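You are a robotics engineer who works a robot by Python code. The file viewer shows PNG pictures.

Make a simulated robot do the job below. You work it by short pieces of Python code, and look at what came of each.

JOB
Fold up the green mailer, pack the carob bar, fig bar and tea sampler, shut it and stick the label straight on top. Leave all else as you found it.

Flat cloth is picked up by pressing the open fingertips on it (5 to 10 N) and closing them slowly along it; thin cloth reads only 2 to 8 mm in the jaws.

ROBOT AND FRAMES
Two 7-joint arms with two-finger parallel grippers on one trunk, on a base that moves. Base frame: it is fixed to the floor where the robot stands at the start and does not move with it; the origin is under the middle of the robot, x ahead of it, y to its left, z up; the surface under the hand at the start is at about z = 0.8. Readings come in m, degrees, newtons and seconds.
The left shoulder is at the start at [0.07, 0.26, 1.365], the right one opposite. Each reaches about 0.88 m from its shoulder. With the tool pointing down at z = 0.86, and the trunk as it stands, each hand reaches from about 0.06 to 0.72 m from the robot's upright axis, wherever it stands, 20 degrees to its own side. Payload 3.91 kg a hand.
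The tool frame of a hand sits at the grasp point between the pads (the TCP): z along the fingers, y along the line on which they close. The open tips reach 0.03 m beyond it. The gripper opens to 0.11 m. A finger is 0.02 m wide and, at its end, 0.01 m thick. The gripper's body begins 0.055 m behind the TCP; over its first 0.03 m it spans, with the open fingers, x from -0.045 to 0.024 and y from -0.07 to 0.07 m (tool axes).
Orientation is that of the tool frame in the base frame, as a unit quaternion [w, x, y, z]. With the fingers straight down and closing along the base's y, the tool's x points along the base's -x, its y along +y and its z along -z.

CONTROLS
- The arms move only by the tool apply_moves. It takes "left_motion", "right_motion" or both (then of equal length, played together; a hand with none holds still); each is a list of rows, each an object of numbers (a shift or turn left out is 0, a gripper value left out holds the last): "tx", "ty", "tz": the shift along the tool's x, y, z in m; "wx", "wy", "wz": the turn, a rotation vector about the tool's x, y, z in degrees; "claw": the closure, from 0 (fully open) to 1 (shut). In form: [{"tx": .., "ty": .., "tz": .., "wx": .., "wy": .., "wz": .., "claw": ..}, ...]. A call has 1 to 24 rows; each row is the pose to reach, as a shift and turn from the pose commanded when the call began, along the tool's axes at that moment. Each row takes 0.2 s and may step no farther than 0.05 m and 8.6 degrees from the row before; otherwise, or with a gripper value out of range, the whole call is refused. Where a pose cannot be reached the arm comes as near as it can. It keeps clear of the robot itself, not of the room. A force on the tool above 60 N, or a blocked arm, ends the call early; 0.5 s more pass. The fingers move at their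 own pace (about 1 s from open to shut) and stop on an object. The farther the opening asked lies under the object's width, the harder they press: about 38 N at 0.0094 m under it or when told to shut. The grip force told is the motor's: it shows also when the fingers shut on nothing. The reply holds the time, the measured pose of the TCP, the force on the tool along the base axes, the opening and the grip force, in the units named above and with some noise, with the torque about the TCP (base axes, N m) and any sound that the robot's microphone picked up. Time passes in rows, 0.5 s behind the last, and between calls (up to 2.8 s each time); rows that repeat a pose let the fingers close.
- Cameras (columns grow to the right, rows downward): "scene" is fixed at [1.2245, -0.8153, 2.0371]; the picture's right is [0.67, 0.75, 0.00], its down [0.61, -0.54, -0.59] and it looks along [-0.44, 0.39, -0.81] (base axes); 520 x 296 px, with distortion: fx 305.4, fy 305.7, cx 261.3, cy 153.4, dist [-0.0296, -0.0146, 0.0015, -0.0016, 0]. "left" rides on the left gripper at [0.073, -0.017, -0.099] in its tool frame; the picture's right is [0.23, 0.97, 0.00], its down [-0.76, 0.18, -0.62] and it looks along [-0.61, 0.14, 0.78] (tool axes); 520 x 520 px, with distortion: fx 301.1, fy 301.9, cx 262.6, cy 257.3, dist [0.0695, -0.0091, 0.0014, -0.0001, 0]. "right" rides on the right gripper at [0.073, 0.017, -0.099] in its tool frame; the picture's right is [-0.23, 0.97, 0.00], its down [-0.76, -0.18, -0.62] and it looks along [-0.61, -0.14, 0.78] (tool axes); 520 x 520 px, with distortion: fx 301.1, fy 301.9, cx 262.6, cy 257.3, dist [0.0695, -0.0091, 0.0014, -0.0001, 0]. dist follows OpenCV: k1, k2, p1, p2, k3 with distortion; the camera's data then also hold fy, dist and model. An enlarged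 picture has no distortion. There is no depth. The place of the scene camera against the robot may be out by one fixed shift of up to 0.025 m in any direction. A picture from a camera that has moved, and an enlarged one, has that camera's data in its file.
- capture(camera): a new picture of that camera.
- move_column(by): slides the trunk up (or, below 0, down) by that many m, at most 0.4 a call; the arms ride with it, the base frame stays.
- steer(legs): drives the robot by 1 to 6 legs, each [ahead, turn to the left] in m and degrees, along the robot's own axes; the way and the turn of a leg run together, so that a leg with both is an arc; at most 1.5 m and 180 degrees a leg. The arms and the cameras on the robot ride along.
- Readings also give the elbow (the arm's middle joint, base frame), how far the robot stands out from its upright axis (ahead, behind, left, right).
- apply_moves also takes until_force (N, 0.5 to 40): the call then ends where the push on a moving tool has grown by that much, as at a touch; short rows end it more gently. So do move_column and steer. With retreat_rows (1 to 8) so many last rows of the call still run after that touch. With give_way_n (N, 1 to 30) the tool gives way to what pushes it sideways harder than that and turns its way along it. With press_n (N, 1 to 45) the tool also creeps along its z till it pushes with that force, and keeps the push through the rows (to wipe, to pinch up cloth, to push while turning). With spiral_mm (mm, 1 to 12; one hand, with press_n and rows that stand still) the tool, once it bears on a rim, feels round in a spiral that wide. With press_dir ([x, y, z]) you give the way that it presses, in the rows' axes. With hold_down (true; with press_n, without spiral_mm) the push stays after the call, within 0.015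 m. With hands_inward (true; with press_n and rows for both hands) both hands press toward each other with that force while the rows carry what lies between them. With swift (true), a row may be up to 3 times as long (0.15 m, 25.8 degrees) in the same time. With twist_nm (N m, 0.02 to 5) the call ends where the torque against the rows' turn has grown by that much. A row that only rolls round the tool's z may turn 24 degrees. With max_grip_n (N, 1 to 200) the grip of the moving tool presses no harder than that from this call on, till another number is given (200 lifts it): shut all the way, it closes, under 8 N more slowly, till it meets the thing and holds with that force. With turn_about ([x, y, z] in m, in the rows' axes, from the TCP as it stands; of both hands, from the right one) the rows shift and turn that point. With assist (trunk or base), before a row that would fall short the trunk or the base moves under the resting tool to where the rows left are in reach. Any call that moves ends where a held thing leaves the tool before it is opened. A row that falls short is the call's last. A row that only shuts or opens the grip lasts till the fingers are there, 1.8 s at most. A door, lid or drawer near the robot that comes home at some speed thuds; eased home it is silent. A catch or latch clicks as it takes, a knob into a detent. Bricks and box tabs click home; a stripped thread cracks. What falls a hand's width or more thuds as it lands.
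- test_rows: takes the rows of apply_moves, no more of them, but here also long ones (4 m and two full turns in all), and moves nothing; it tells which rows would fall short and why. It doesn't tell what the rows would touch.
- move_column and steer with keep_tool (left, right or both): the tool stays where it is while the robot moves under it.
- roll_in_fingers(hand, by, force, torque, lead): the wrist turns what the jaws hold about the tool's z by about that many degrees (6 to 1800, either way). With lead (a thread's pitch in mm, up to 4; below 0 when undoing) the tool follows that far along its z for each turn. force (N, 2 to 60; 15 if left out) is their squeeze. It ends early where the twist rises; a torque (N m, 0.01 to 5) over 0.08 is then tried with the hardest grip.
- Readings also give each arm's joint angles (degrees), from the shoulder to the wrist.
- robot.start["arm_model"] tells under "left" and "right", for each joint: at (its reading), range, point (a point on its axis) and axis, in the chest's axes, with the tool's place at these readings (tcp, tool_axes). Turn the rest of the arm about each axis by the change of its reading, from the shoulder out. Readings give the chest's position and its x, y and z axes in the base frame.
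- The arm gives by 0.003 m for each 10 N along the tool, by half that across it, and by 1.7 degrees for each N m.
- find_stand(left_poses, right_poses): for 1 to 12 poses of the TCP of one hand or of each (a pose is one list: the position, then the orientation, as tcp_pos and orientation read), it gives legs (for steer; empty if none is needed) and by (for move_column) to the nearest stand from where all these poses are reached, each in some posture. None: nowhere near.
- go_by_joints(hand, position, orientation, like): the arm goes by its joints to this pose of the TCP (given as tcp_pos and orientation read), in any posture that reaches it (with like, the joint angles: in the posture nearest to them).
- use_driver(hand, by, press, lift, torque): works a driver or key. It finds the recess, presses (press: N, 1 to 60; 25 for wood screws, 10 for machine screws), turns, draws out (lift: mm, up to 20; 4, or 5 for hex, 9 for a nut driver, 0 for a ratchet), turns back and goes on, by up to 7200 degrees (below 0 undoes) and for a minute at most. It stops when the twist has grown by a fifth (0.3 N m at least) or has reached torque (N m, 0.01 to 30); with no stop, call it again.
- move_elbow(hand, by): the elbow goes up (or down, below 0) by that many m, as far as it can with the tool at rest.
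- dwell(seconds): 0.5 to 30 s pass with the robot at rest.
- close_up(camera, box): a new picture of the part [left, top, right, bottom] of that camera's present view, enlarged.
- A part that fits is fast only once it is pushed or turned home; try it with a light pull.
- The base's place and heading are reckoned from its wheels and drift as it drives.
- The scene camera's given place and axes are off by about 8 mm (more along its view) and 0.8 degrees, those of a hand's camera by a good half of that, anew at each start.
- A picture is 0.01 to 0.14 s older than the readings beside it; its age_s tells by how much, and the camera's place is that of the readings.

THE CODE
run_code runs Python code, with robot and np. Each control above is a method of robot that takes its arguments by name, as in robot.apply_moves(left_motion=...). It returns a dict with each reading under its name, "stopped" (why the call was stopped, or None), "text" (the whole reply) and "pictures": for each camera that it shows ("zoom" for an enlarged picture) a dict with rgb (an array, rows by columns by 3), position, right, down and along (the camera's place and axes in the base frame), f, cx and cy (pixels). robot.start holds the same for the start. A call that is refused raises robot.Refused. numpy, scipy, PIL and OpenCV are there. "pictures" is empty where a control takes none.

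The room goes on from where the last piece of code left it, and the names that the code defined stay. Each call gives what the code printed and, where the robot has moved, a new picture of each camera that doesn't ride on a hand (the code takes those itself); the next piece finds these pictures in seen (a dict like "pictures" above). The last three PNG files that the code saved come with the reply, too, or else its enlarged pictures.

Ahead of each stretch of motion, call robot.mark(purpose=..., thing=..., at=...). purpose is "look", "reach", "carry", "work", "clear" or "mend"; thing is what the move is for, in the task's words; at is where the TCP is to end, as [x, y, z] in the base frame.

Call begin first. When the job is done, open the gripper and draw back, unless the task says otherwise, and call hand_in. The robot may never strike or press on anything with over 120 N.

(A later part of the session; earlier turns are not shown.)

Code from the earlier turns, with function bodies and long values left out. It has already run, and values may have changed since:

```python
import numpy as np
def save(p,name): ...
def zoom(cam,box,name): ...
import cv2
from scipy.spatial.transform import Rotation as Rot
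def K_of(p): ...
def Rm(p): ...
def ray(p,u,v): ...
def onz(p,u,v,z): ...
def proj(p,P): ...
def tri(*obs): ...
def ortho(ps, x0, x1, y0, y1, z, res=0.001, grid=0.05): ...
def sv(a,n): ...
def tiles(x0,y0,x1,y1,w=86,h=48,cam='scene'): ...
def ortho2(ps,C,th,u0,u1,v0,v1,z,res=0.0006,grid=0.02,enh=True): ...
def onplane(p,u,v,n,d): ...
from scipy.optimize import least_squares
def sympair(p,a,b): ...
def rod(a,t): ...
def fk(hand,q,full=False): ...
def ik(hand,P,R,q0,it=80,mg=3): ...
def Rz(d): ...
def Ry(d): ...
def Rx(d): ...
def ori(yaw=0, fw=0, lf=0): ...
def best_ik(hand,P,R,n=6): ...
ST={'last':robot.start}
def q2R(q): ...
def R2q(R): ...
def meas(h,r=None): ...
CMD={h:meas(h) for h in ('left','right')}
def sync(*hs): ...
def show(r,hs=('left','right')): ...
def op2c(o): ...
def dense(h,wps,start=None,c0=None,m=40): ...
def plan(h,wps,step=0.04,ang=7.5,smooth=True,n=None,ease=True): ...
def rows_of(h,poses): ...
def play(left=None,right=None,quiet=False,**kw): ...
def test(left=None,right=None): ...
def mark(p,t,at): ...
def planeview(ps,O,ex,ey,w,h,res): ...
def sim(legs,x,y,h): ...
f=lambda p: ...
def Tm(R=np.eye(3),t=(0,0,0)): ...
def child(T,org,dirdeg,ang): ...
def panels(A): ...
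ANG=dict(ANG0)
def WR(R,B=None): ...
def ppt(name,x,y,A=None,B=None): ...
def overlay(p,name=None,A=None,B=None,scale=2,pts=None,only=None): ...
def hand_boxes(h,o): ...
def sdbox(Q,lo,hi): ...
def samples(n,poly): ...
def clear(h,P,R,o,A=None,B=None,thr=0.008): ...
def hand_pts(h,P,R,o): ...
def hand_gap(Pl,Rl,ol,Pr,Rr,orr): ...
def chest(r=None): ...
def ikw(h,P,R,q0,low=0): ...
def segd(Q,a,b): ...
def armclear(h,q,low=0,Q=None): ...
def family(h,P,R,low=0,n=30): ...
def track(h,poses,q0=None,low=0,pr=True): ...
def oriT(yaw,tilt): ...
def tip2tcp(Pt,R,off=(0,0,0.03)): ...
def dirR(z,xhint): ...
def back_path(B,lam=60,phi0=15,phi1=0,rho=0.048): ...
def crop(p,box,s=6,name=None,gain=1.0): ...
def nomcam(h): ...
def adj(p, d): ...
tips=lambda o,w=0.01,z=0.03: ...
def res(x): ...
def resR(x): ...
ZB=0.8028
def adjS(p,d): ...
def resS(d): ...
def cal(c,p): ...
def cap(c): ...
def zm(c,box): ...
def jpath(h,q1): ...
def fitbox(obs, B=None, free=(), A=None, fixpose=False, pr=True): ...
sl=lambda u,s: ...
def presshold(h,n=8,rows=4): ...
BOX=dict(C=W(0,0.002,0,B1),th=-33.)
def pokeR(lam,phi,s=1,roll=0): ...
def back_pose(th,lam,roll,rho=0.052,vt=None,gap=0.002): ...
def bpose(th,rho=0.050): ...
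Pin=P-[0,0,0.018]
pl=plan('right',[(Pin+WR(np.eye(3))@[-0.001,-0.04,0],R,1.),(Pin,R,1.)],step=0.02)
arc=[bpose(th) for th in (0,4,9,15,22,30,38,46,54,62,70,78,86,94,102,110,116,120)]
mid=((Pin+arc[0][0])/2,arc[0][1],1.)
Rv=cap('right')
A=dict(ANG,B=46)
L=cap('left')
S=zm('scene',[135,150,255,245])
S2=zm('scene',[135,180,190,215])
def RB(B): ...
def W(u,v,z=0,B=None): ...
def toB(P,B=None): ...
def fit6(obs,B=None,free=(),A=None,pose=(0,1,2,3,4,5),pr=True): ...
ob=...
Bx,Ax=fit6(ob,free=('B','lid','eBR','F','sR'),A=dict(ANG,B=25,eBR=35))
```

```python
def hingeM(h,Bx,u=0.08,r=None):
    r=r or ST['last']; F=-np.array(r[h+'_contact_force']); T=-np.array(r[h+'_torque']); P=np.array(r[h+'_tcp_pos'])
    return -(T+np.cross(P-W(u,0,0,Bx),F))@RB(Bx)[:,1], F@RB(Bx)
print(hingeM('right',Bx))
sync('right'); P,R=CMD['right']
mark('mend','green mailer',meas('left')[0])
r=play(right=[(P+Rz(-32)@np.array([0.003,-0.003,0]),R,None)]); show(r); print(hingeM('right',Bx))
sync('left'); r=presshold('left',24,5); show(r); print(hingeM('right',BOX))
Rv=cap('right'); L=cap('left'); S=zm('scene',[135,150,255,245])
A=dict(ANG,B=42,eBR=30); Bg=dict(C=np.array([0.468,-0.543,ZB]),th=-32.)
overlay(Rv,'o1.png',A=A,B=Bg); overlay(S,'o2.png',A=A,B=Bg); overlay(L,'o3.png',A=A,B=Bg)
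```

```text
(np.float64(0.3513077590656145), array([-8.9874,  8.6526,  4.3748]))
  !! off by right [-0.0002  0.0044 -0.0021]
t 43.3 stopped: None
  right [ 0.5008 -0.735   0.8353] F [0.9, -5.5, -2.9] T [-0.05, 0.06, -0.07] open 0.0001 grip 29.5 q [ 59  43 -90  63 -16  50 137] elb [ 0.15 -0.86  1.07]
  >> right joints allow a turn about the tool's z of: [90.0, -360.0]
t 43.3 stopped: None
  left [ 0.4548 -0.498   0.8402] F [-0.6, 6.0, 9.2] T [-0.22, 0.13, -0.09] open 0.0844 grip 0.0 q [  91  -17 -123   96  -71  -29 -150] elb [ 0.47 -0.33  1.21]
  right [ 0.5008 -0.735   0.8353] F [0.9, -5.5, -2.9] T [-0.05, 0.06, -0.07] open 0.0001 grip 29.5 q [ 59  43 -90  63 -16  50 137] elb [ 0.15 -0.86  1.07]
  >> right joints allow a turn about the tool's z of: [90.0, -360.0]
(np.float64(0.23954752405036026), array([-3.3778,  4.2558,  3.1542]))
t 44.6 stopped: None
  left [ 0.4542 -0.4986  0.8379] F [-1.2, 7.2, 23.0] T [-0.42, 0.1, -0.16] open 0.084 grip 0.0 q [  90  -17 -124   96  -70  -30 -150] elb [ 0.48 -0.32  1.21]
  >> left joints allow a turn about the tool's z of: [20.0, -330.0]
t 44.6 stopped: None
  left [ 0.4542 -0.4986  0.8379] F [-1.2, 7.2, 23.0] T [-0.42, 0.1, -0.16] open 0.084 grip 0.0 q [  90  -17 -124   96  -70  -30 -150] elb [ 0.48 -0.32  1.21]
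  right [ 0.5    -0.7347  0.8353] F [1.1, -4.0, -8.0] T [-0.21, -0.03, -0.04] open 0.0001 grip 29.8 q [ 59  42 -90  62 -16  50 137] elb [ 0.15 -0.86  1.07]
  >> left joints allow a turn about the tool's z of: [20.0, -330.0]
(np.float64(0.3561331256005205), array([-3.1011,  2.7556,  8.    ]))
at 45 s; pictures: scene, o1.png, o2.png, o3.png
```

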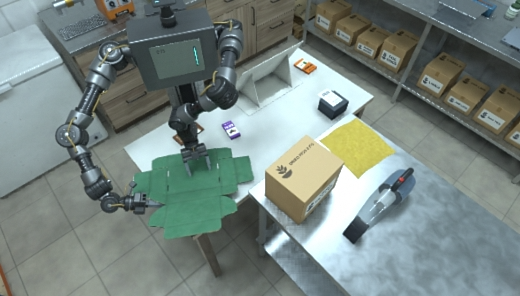

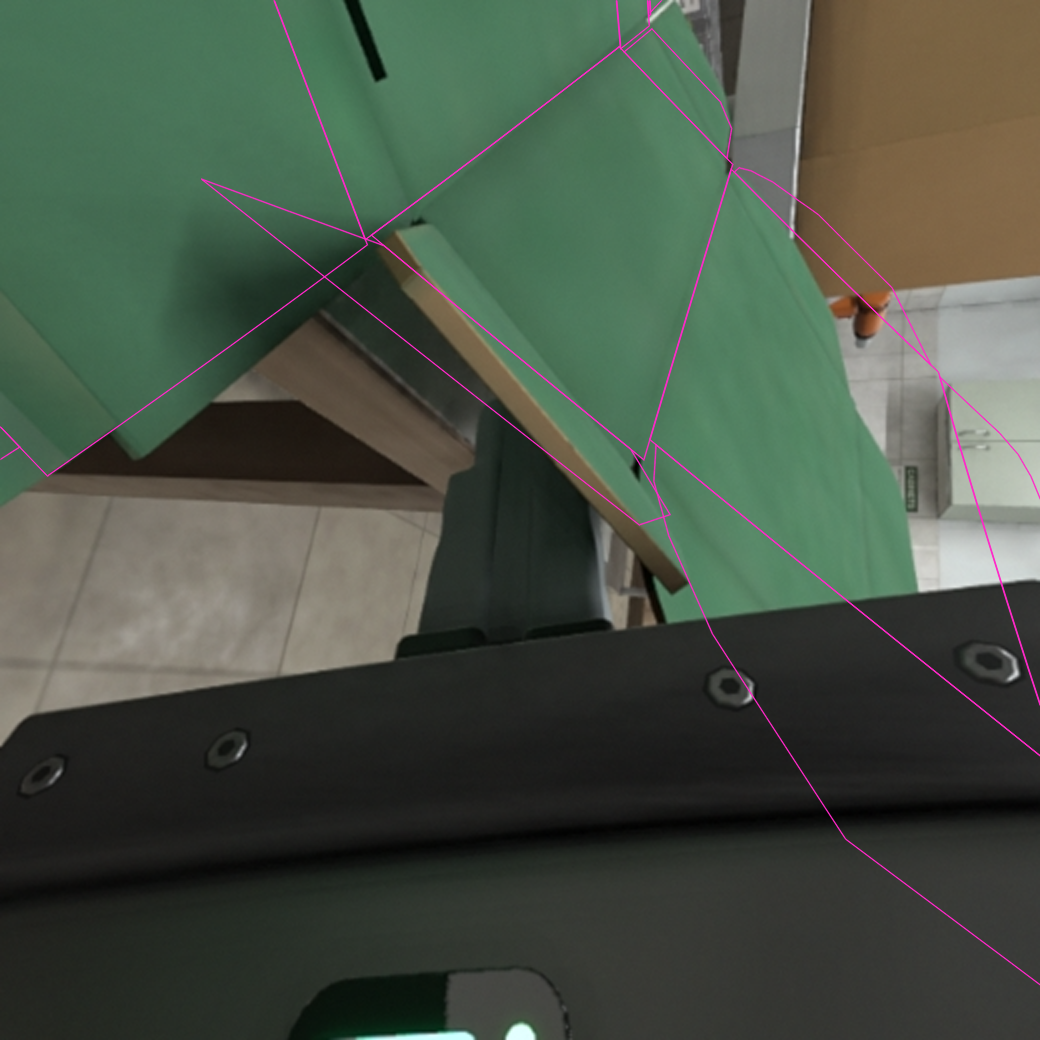

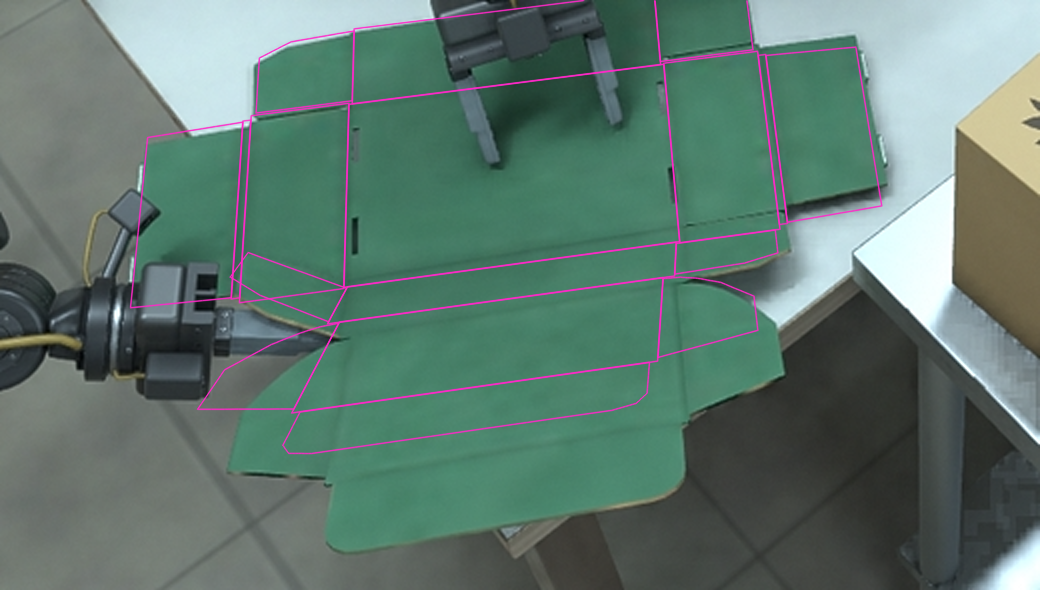

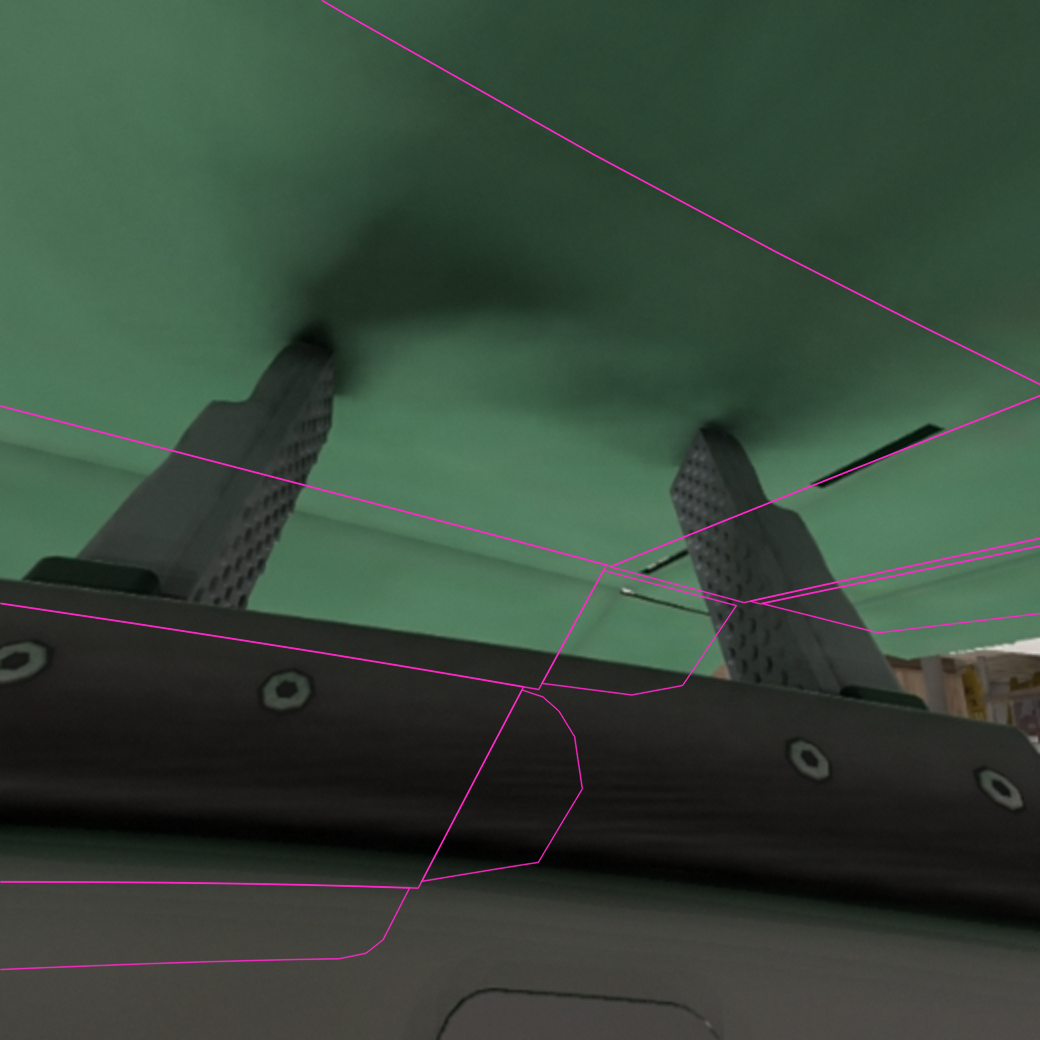

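```python
P,R=CMD['right']; Bg=dict(C=np.array([0.468,-0.541,ZB]),th=-31.3)
n=RB(Bg)@np.array([-np.sin(np.radians(28)),0,np.cos(np.radians(28))]); rad=RB(Bg)@np.array([np.cos(np.radians(28)),0,np.sin(np.radians(28))])
print(toB(P+R[:,2]*0.03,Bg))
mark('mend','green mailer',P-n*0.022+rad*0.004)
r=play(right=[(P-n*d+rad*e,R,None) for d,e in ((0.007,0),(0.015,0.002),(0.022,0.004),(0.022,0.004))]); show(r); print(hingeM('right',Bg))
Rv=cap('right'); L=cap('left'); S=zm('scene',[135,150,255,245])
A=dict(ANG,B=15,eBR=20)
overlay(Rv,'o1.png',A=A,B=Bg); overlay(S,'o2.png',A=A,B=Bg); overlay(L,'o3.png',A=A,B=Bg)
```

```text
[ 0.1328 -0.124   0.0252]
  !! off by right [-0.0028  0.0105 -0.0002]
t 45.9 stopped: None
  right [ 0.51   -0.7361  0.8197] F [-1.9, -0.6, -7.2] T [-0.16, 0.01, 0.07] open 0.0001 grip 29.6 q [ 59  38 -91  54 -15  55 135] elb [ 0.16 -0.85  1.06]
  >> right joints allow a turn about the tool's z of: [90.0, -360.0]
t 45.9 stopped: None
  left [ 0.4566 -0.499   0.8333] F [3.1, 4.2, 22.7] T [-0.05, -0.25, 0.31] open 0.0847 grip 0.1 q [  90  -18 -124   95  -71  -30 -150] elb [ 0.47 -0.33  1.21]
  right [ 0.51   -0.7361  0.8197] F [-1.9, -0.6, -7.2] T [-0.16, 0.01, 0.07] open 0.0001 grip 29.6 q [ 59  38 -91  54 -15  55 135] elb [ 0.16 -0.85  1.06]
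  >> right joints allow a turn about the tool's z of: [90.0, -360.0]
(np.float64(0.3154200182310455), array([1.3118, 1.4998, 7.2   ]))
at 46 s; pictures: scene, o1.png, o2.png, o3.png
```

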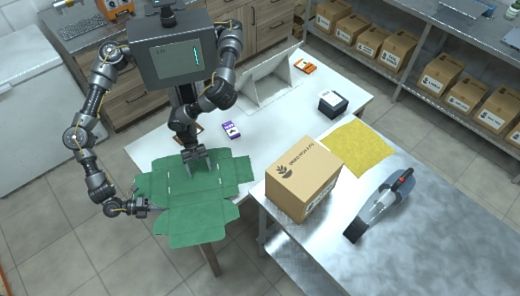

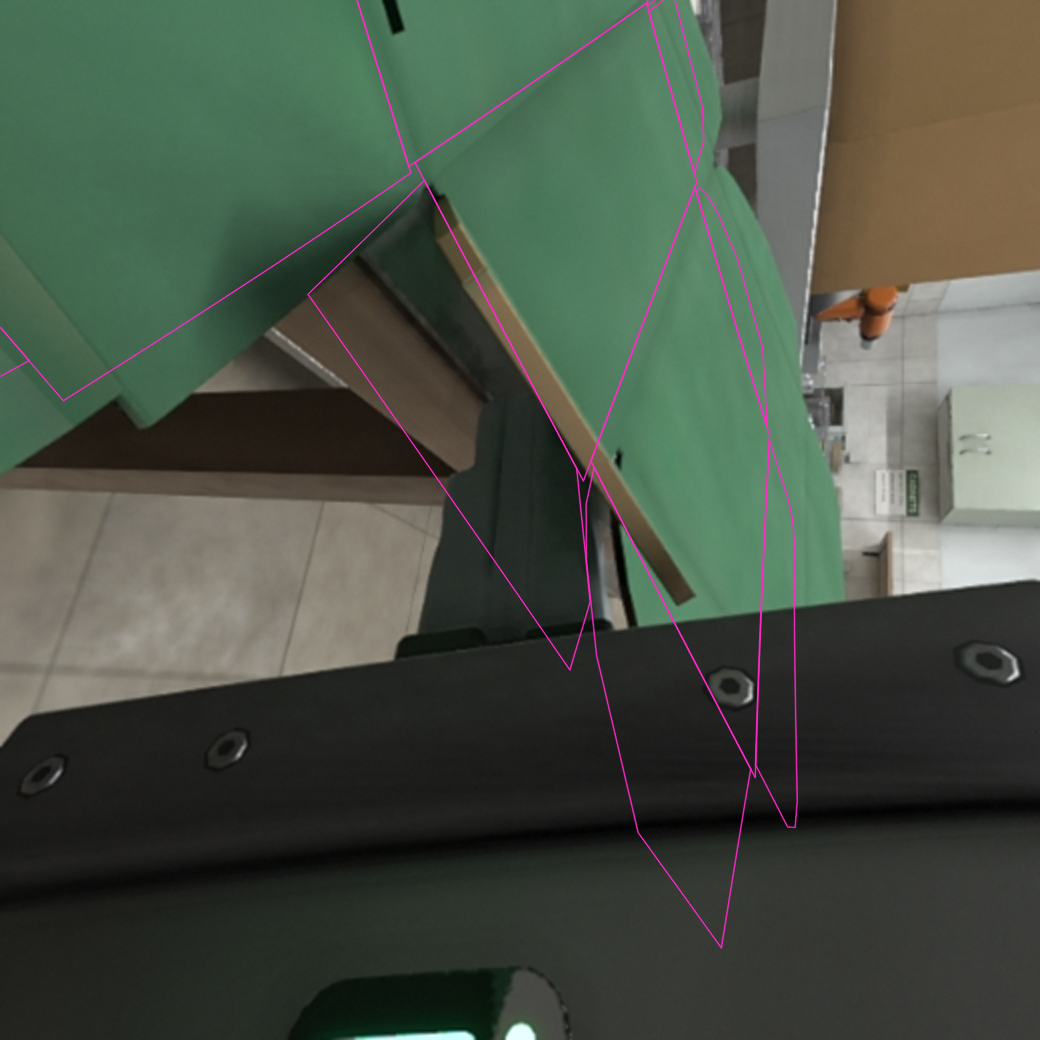

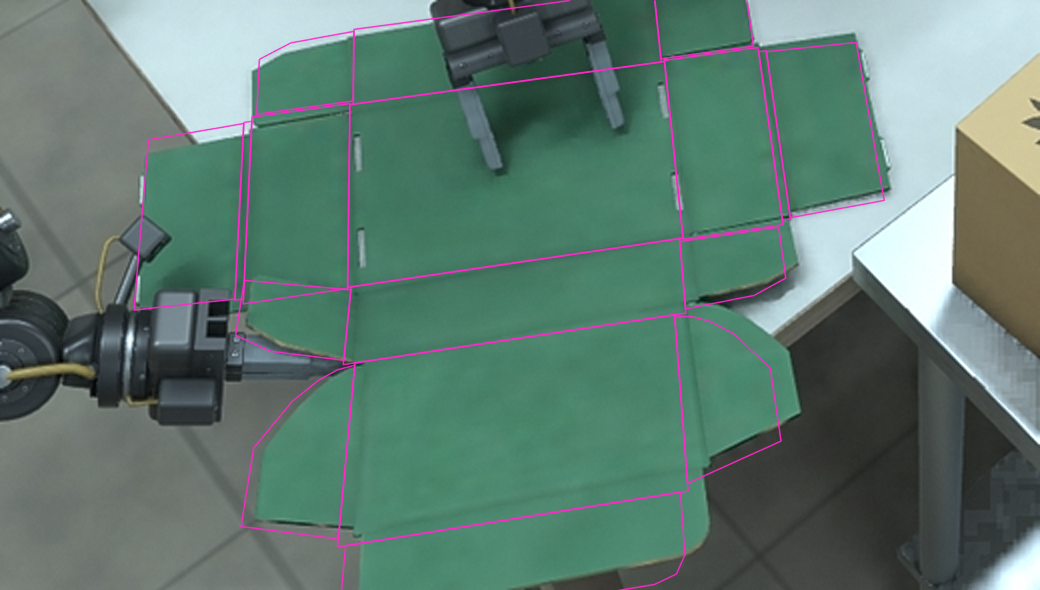

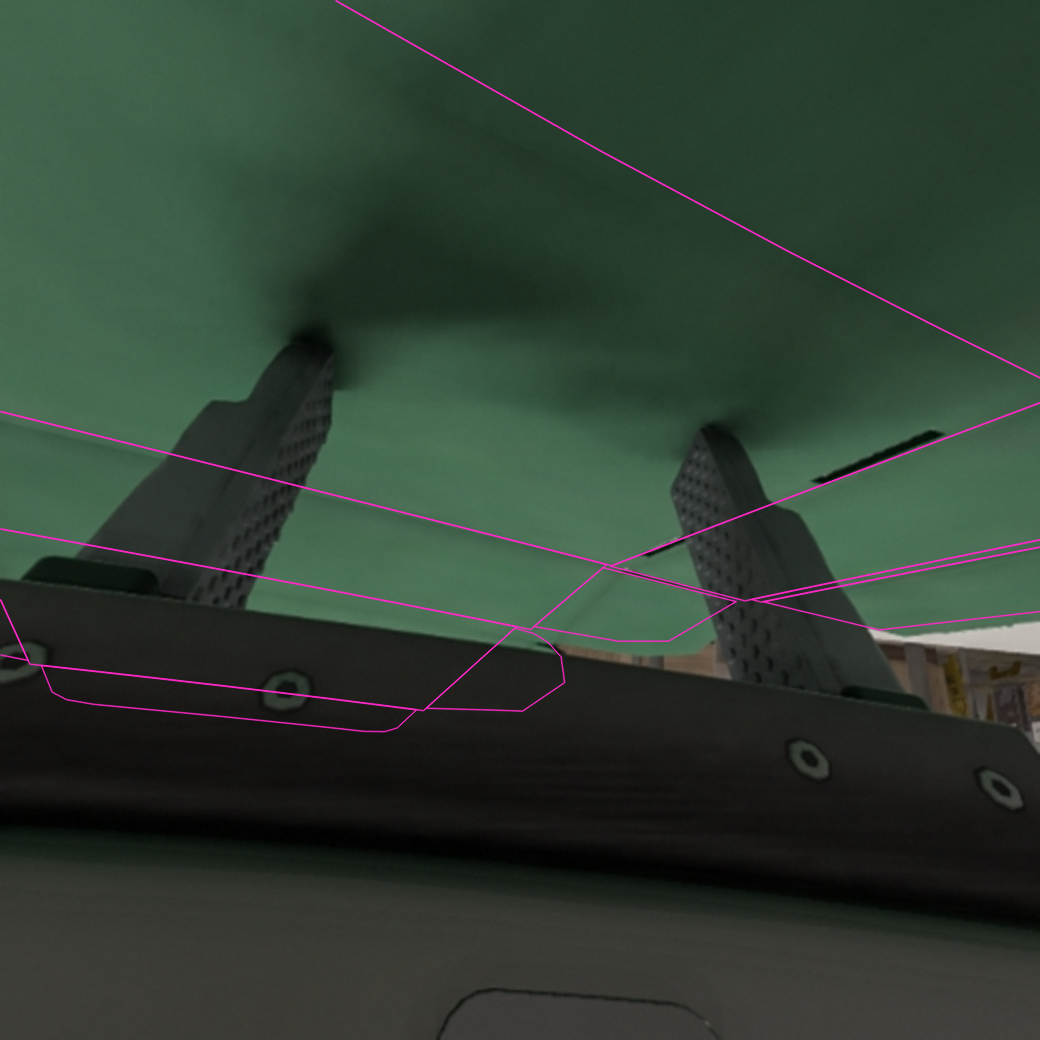

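```python
sv(crop(S,(100,0,440,295),3,gain=1.3),'o1.png'); sv(crop(Rv,(0,0,440,320),2,gain=1.3),'o2.png'); sv(crop(L,(280,190,500,330),4,gain=1.3),'o3.png')
print(ST['last']['chest position'],ST['last']['robot x, y, heading'])
```

```text
[0.0323, -0.279, 1.2221] [0.0338, -0.2797, -22.8]
at 46 s; pictures: o1.png, o2.png, o3.png
```

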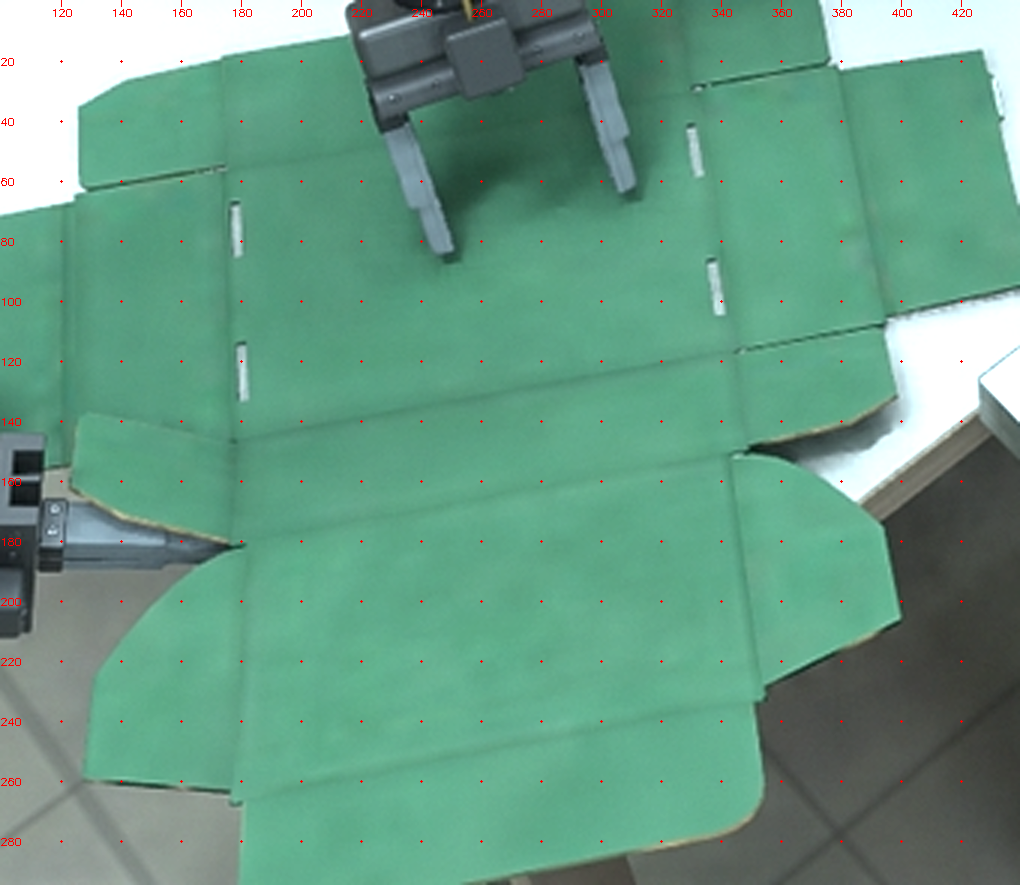

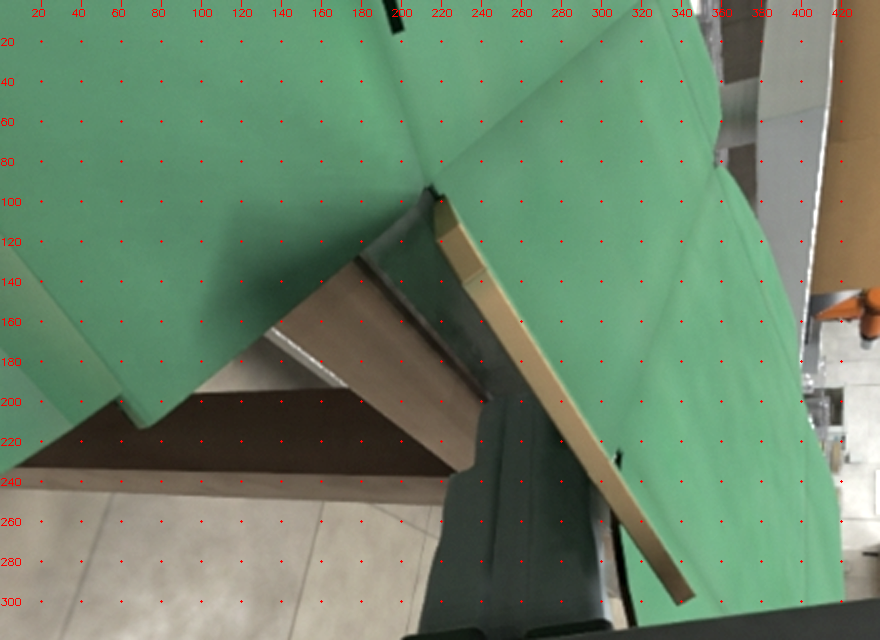

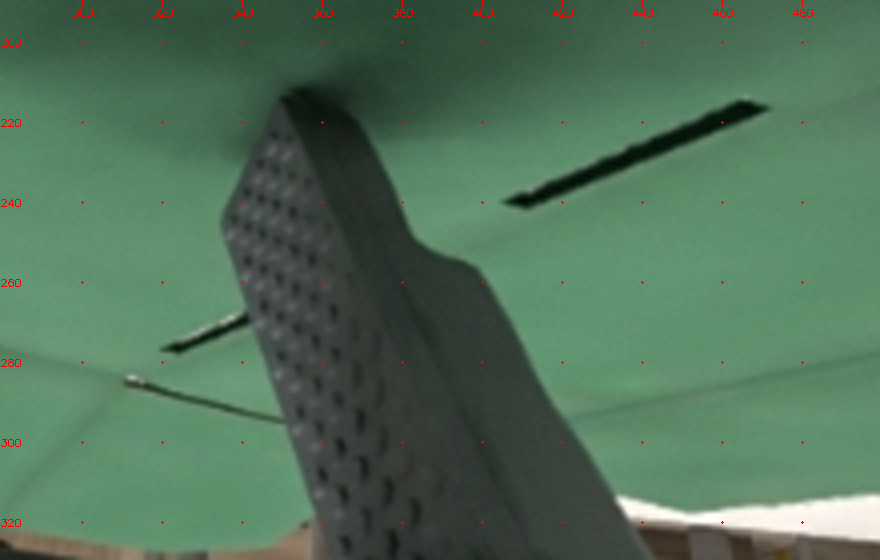

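```python
SL8=[(u,s) for s in (-1,1) for u in (-0.058,-0.026,0.026,0.058)]
ob=[(S,'base',sl(u,s),uv) for (u,s),uv in zip(SL8,[(178,66),(179,85),(180,113.5),(181,133.3),(330,40.7),(332.5,58.7),(337,85.3),(339.5,104.7)])]
ob+=[(S,'lid',(0.153,-0.111),(176.5,268)),(S,'lid',(0.153,0.111),(355,233)),(S,'B',(0.073,-0.119),(176,182)),(S,'B',(0.072,0.119),(349,148.5)),(S,'eBL',(0.073,-0.055),(398.5,131.5)),(S,'eBR',(0.073,0.055),(123,160.5)),(S,'F',(0.072,0.119),(173.5,18.5)),
(L,'base',sl(-0.058,1),(468,215)),(L,'base',sl(-0.026,1),(408,240.5)),(L,'base',sl(0.058,1),(321.5,277.5)),(L,'base',(0.08,0.12),(311,284.5))]
obr=[(Rv,'base',sl(0.058,-1),(198.5,15.5)),(Rv,'sR',(0.074,0.081),(73,212)),(Rv,'eBR',(0.073,0.055),(347,297)),(Rv,'base',(0.08,-0.12),(215,92)),(Rv,'B',(0.074,-0.119),(309,232))]
Bx,Ax=fit6(ob,B=Bg,free=('B','lid','eBR'),A=dict(ANG,B=20,eBR=25))
print([np.round(proj(p,ppt(n,*xy,A=Ax,B=Bx))[0]-uv,1) for p,n,xy,uv in obr])
P,R=meas('right')
for c in ((0.01,0.01,0.03),(0.01,0,0.03),(0,0,0.03)):
    t=toB(P+R@np.array(c),Bx); print(c,t,'rho %.4f th %.1f'%(np.hypot(t[0]-0.08,t[2]),np.degrees(np.arctan2(t[2],t[0]-0.08))))
P,R=meas('left'); print([toB(P+R@np.array([0.01,s*0.047,0.03]),Bx) for s in (-1,1)],hingeM('right',Bx))
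RV3=Rv; BV3=Bx; AV3=Ax; obr3=obr
```

```text
box [ 0.4726 -0.5403  0.8046] th -28.8 pitch 0.4 roll -0.5 {'B': 20.5, 'lid': -2.4, 'eBR': 30.6} res [-0.3  1.2 -0.5 -0.3 -0.3  0.5 -0.6 -0.5 -0.2  0.8 -0.1 -0.4 -0.2  1.2  0.1 -0.3  1.2 -0.3 -0.6  0.   0.4 -1.  -0.8  0.4 -0.9  0.3  0.7  0.3  0.5
 -0.2 -0.1  0.3  0.4 -0.   0.3  0.   0.1  0.1]
[array([12.9,  9.4]), array([36. , 18.4]), array([24.1,  8.4]), array([13.8,  9.3]), array([8.9, 5.9])]
(0.01, 0.01, 0.03) [ 0.1196 -0.1213  0.0133] rho 0.0418 th 18.6
(0.01, 0, 0.03) [ 0.1194 -0.1244  0.0038] rho 0.0396 th 5.5
(0, 0, 0.03) [ 0.1293 -0.1251  0.0038] rho 0.0495 th 4.4
[array([-0.0186, -0.0164, -0.0023]), array([-0.0361,  0.076 , -0.0012])] (np.float64(0.2530479565219026), array([1.4205, 1.3771, 7.2039]))
at 46 s; pictures: none, as the robot has not moved
```

```python
def drawhand(im,p,h,scale=2,r=None,keys=('f+','f-','f+root','f-root','body')):
    r=r or ST['last']; P,R=meas(h,r)
    for k,(lo,hi) in hand_boxes(h,r[h+'_opening']).items():
        if k not in keys: continue
        C=np.array([(x,y,z) for x in (lo[0],hi[0]) for y in (lo[1],hi[1]) for z in (lo[2],hi[2])]); uv=(proj(p,C@R.T+P)+0.5)*scale-0.5
        for i in range(8):
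            for b in (1,2,4):
                if not i&b and abs(uv[[i,i|b]]).max()<5000: cv2.line(im,tuple(int(x*8) for x in uv[i]),tuple(int(x*8) for x in uv[i|b]),(255,255,0),1,cv2.LINE_AA,3)
    return im
S2=zm('scene',[140,185,190,215]); im=overlay(S2,A=Ax,B=Bx); sv(drawhand(im,S2,'right'),'o1.png')
S3_=zm('scene',[175,140,225,175]); im=overlay(S3_,A=Ax,B=Bx); sv(drawhand(im,S3_,'left'),'o2.png')
im=overlay(Rv,A=Ax,B=Bx); sv(drawhand(im,Rv,'right',keys=('f+','f-','f+root','f-root')),'o3.png')
```

```text
at 46 s; pictures: o1.png, o2.png, o3.png
```

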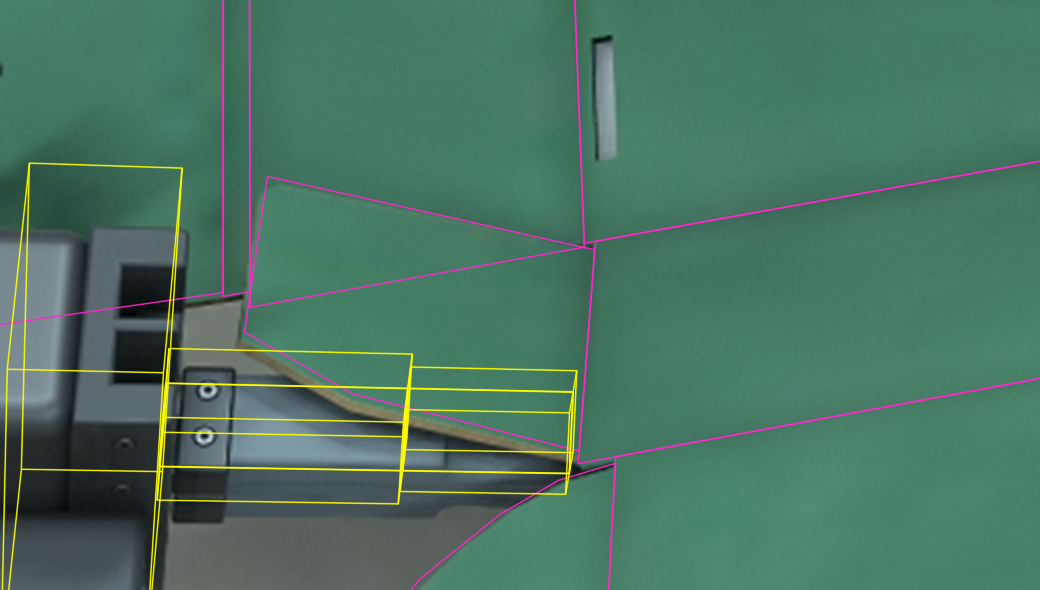

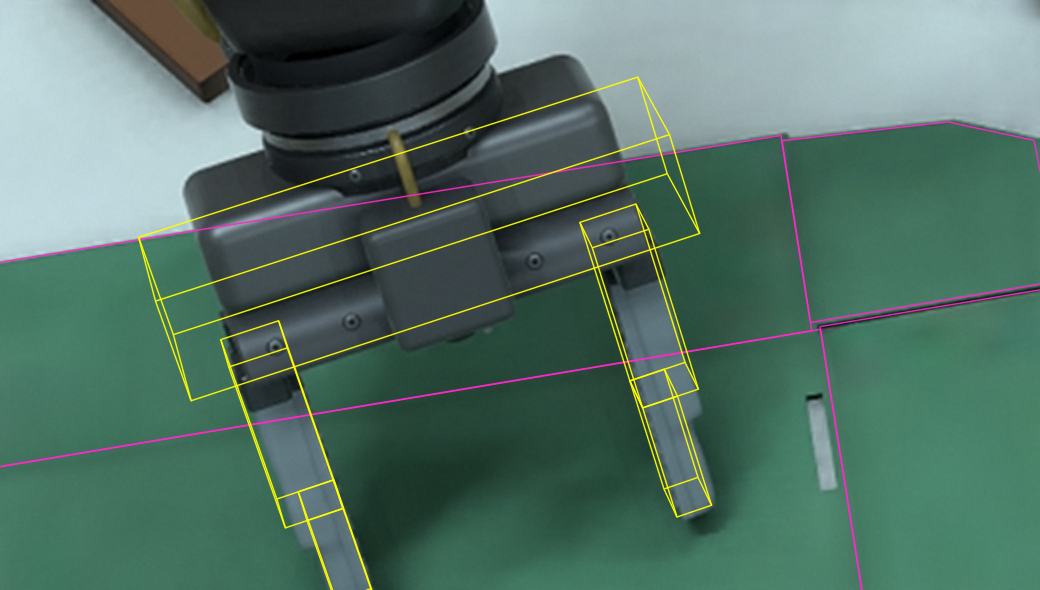

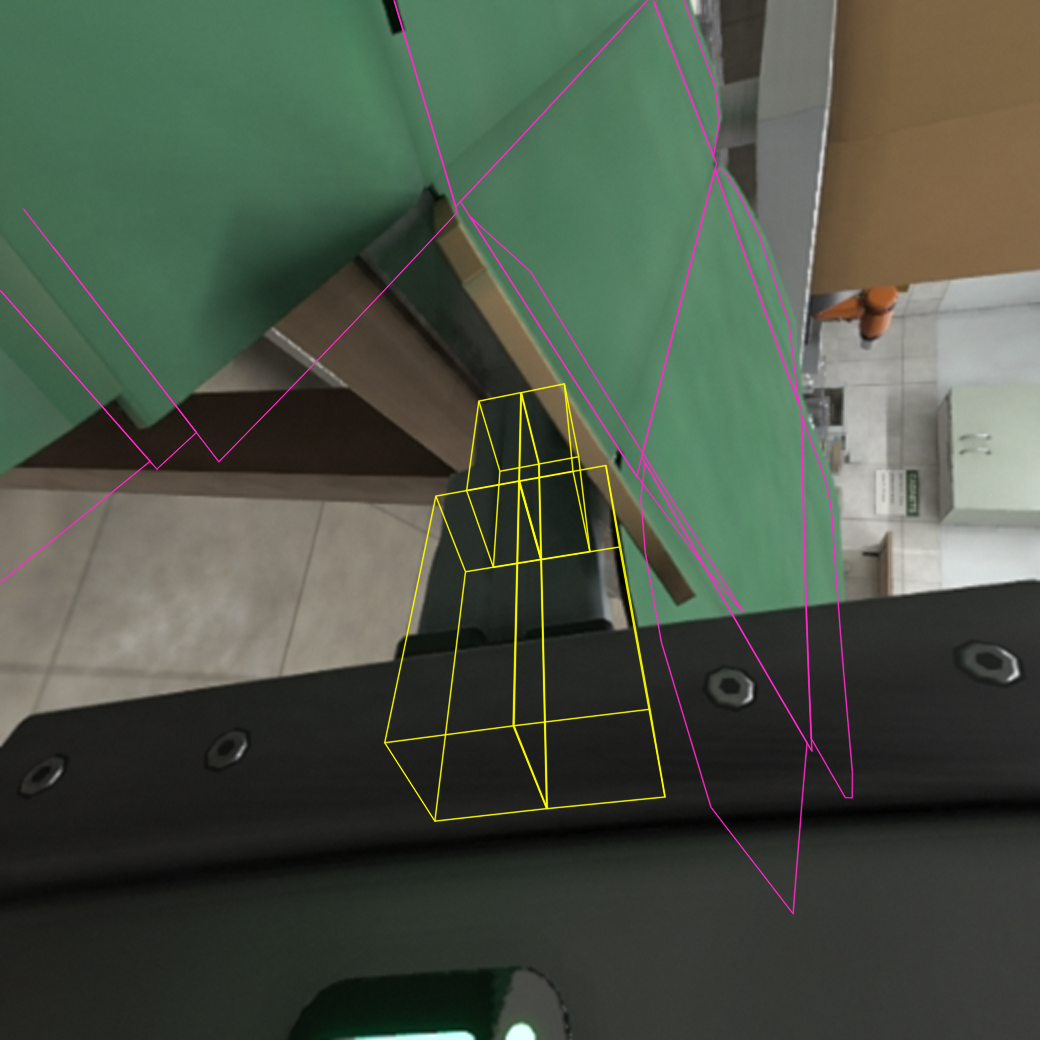

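```python
def hand_boxes(h,o):
    cy=-0.017 if h=='left' else 0.017; w=max(0.055,o/2+0.015)
    bx={'body':((-0.024,-w,-0.085),(0.024,w,-0.055)),'bump':((-0.045,-0.018,-0.10),(0,0.018,-0.06)),'house':((-0.028,-0.056,-0.11),(0.028,0.056,-0.075)),
        'wrist':((-0.04,-0.04,-0.30),(0.04,0.04,-0.11)),'cam':((0.05,cy-0.02,-0.135),(0.097,cy+0.02,-0.09))}
    for s,n in ((1,'f+'),(-1,'f-')):
        a,b=sorted((s*o/2,s*(o/2+0.010))); bx[n]=((-0.01,a,0.003),(0.01,b,0.03))
        a,b=sorted((s*o/2,s*(o/2+0.015))); bx[n+'root']=((-0.01,a,-0.055),(0.01,b,0.003))
    return bx
s=least_squares(lambda d: np.ravel([proj(dict(p,position=p['position']+d),ppt(n,*xy,A=Ax,B=Bx))[0]-uv for p,n,xy,uv in obr]),np.zeros(3),x_scale=[.003]*3)
DR=s.x.copy(); print('right offset',DR,DR@RB(Bx),np.round(s.fun,1))
BOX=dict(C=np.array([Bx['C'][0],Bx['C'][1],ZB]),th=Bx['th']); ANG.update(Ax)
BR=dict(C=BOX['C']-DR,th=BOX['th'])   # the box as the right arm reads it
def csync(h):
    P,R=meas(h); F=R.T@np.array(ST['last'][h+'_contact_force']); CMD[h]=(P-R@(F*np.array([1.5e-4,1.5e-4,3e-4])),R)
mark('work','green mailer',W(0.11,-0.15,0.055,BR))
sync('left'); r=presshold('left',30,2)
csync('right')
cn=np.array([0.01,0.009,0.03]); P,R=CMD['right']; t=toB(P+R@cn,BR); print(t,np.hypot(t[0]-0.08,t[2]),np.degrees(np.arctan2(t[2],t[0]-0.08)))
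v0=t[1]
def bpose(th,rho,v,B):
    Rb=pokeR(np.interp(th,[20,60,85],[72,72,75]),0,1,-np.clip(th-88,0,40)); a=np.radians(th)
    c=np.array([0.08+rho*np.cos(a),v,rho*np.sin(a)])-0.0015*np.array([-np.sin(a),0,np.cos(a)])
    return W(*(c-Rb@cn),B=B),WR(Rb,B),1.
arc=[bpose(th,rho,v0+dv,BR) for th,rho,dv in ((22,0.053,0.001),(23,0.060,0.002),(28,0.060,0.003),(35,0.0595,0.003),(43,0.059,0.003),(52,0.0585,0.003),(61,0.058,0.003),(68,0.058,0.003),(70,0.058,0.003))]
print(np.degrees(Rot.from_matrix(R.T@arc[0][1]).as_rotvec()))
r=play(right=arc); show(r); print(hingeM('right',BR))
Rv=cap('right'); L=cap('left'); S=zm('scene',[135,140,255,235])
A=dict(ANG,B=70,eBR=10)
overlay(Rv,'o1.png',A=A,B=BR); overlay(S,'o2.png',A=A); overlay(L,'o3.png',A=A)
```

```text
right offset [ 0.004  -0.0016  0.0052] [0.0043 0.0004 0.0052] [-6.1 -3.1  4.3  4.2  2.6 -2.1 -2.6 -0.5 -2.6 -0. ]
t 46.5 stopped: None
  left [ 0.4566 -0.4989  0.8332] F [1.8, 3.4, 30.0] T [-0.08, -0.2, 0.37] open 0.0847 grip 0.1 q [  90  -18 -124   95  -71  -30 -149] elb [ 0.47 -0.33  1.21]
  >> left joints allow a turn about the tool's z of: [20.0, -330.0]
[ 0.1241 -0.1212  0.0228] 0.04966726085294701 27.32417862305615
[-0.1176  4.1884 -1.1382]
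  !! off by right [ 0.0033 -0.005   0.002 ]
t 48.8 stopped: None
  right [ 0.4973 -0.7283  0.8536] F [4.8, -7.4, 1.4] T [0.05, 0.02, -0.18] open 0.0001 grip 29.2 q [ 61  42 -90  62 -18  55 135] elb [ 0.15 -0.86  1.07]
  >> right joints allow a turn about the tool's z of: [90.0, -360.0]
t 48.8 stopped: None
  left [ 0.4562 -0.4989  0.8332] F [2.6, 3.0, 30.8] T [-0.05, -0.19, 0.22] open 0.0847 grip 0.0 q [  90  -18 -124   95  -71  -30 -150] elb [ 0.47 -0.33  1.21]
  right [ 0.4973 -0.7283  0.8536] F [4.8, -7.4, 1.4] T [0.05, 0.02, -0.18] open 0.0001 grip 29.2 q [ 61  42 -90  62 -18  55 135] elb [ 0.15 -0.86  1.07]
  >> right joints allow a turn about the tool's z of: [90.0, -360.0]
(np.float64(0.4261379801475818), array([-7.7742,  4.1668, -1.4   ]))
at 49 s; pictures: scene, o1.png, o2.png, o3.png
```

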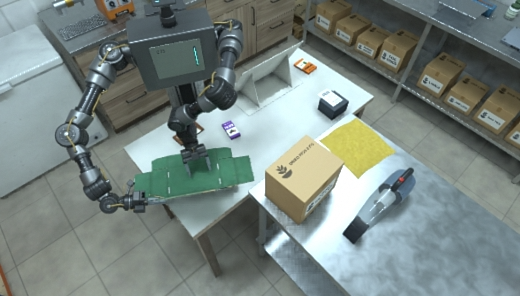

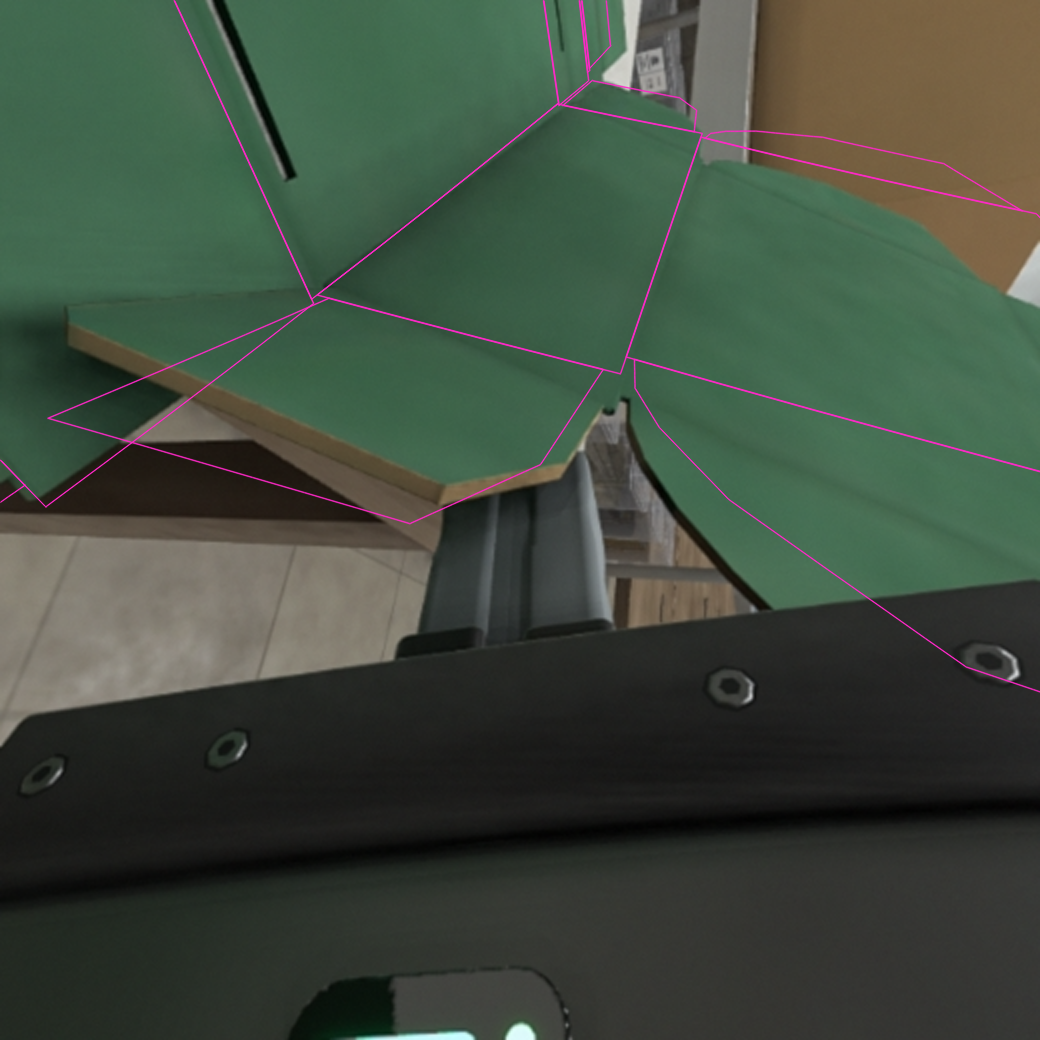

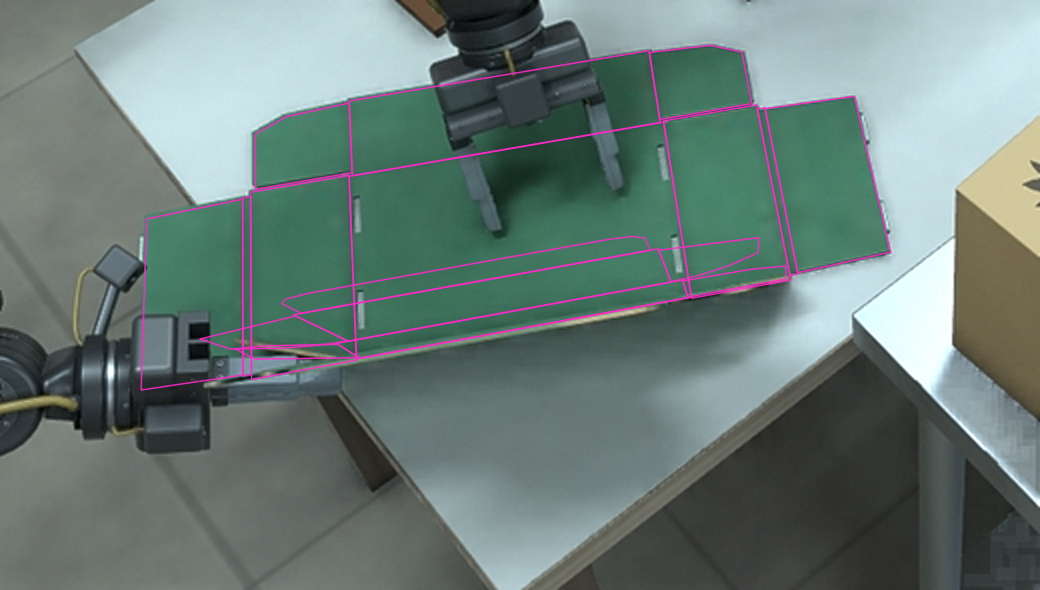

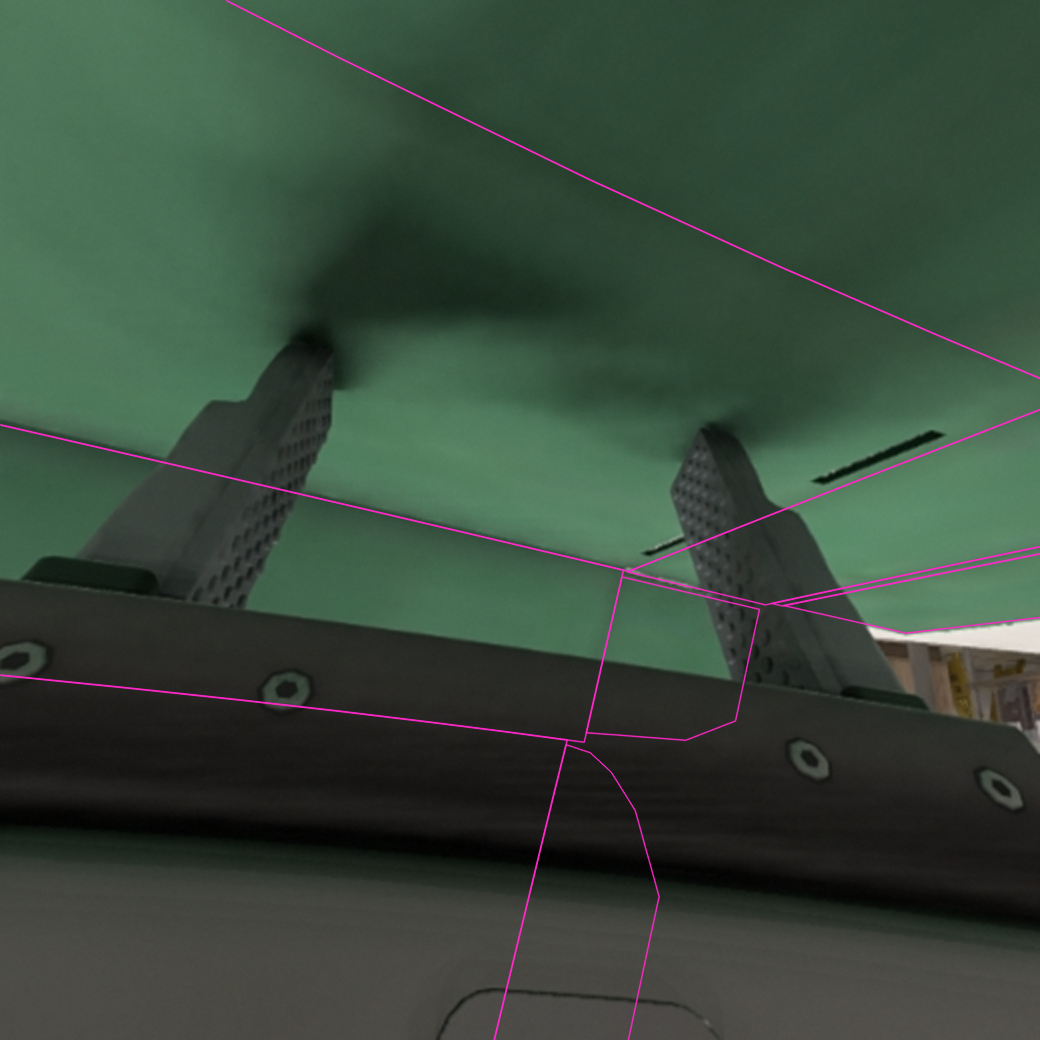

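```python
for th in (115,120,125,130): print(th,clear('left',*meas('left'),0.085,dict(B=th),thr=0.004))
arc=[bpose(th,0.058,v0+0.003,BR) for th in (75,83,91,98,105,112,118,123,126)]
for th,(P,R,c) in zip((75,83,91,98,105,112,118,123,126),arc): print(th,clear('right',P,R,0,dict(B=th-6),B=BR,thr=0.002))
test(right=arc)
mark('work','green mailer',arc[-1][0])
r=play(right=arc); show(r); print(hingeM('right',BR))
Rv=cap('right'); L=cap('left'); S=zm('scene',[135,110,255,205])
A=dict(ANG,B=120,eBR=0,lid=0)
overlay(Rv,'o1.png',A=A,B=BR); overlay(S,'o2.png',A=A)
```

```text
115 ['f+/base -0', 'f-/base 1']
120 ['f+/base -0', 'f-/base 1']
125 ['f+/base -0', 'f-/base 1']
130 ['f+/base -0', 'f-/base 1', 'wrist/lid 0', 'wrist/tuck -9']
75 ['f+/B -1', 'f-/B 2', 'f+/eBR -4', 'f+root/eBR -7', 'f-/eBR -3', 'f-root/eBR -6']
83 ['f+/B -1', 'f-/B 2', 'f+/eBR -4', 'f+root/eBR -7', 'f-/eBR -3', 'f-root/eBR -5']
91 ['f+/B -1', 'f-/B 1', 'f+/eBR -4', 'f+root/eBR -5', 'f-/eBR -3', 'f-root/eBR -4']
98 ['f+/B -1', 'f-/B 1', 'f+/eBR -4', 'f+root/eBR -5', 'f-/eBR -3', 'f-root/eBR -2']
105 ['f+/B -1', 'f-/B 1', 'f+/eBR -4', 'f+root/eBR -4', 'f-/eBR -3', 'f-root/eBR -2']
112 ['f+/B -1', 'f-/B 1', 'f+/eBR -3', 'f+root/eBR -3', 'f-/eBR -3', 'f-root/eBR -1']
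118 ['f+/B -1', 'f-/B 1', 'f+/eBR -3', 'f+root/eBR -2', 'f-/eBR -2', 'f-root/eBR 0']
123 ['f+/B -1', 'f-/B 1', 'f+/eBR -3', 'f+root/eBR -2', 'f-/eBR -2', 'f-root/eBR 1']
126 ['f+/B -1', 'f-/B 1', 'f+/eBR -3', 'f+root/eBR -1', 'f-/eBR -2', 'f-root/eBR 1']
TEST 9 rows: every row is in reach
  !! off by right [ 0.0089 -0.0071  0.0143]
t 51.2 stopped: None
  right [ 0.4595 -0.7041  0.8665] F [10.4, -11.8, 25.1] T [0.67, -0.16, -0.3] open 0.0001 grip 29.7 q [ 60  49 -97  76  -3  50 105] elb [ 0.12 -0.88  1.08]
  >> right joints allow a turn about the tool's z of: [110.0, -310.0]
t 51.2 stopped: None
  left [ 0.4558 -0.4973  0.8357] F [4.9, 4.7, 32.1] T [-0.68, -0.13, 0.13] open 0.0847 grip 0.1 q [  90  -17 -124   95  -70  -31 -149] elb [ 0.47 -0.33  1.2 ]
  right [ 0.4595 -0.7041  0.8665] F [10.4, -11.8, 25.1] T [0.67, -0.16, -0.3] open 0.0001 grip 29.7 q [ 60  49 -97  76  -3  50 105] elb [ 0.12 -0.88  1.08]
  >> right joints allow a turn about the tool's z of: [110.0, -310.0]
(np.float64(1.4102569366068982), array([-14.802 ,   5.3197, -25.1   ]))
at 51 s; pictures: scene, o1.png, o2.png
```

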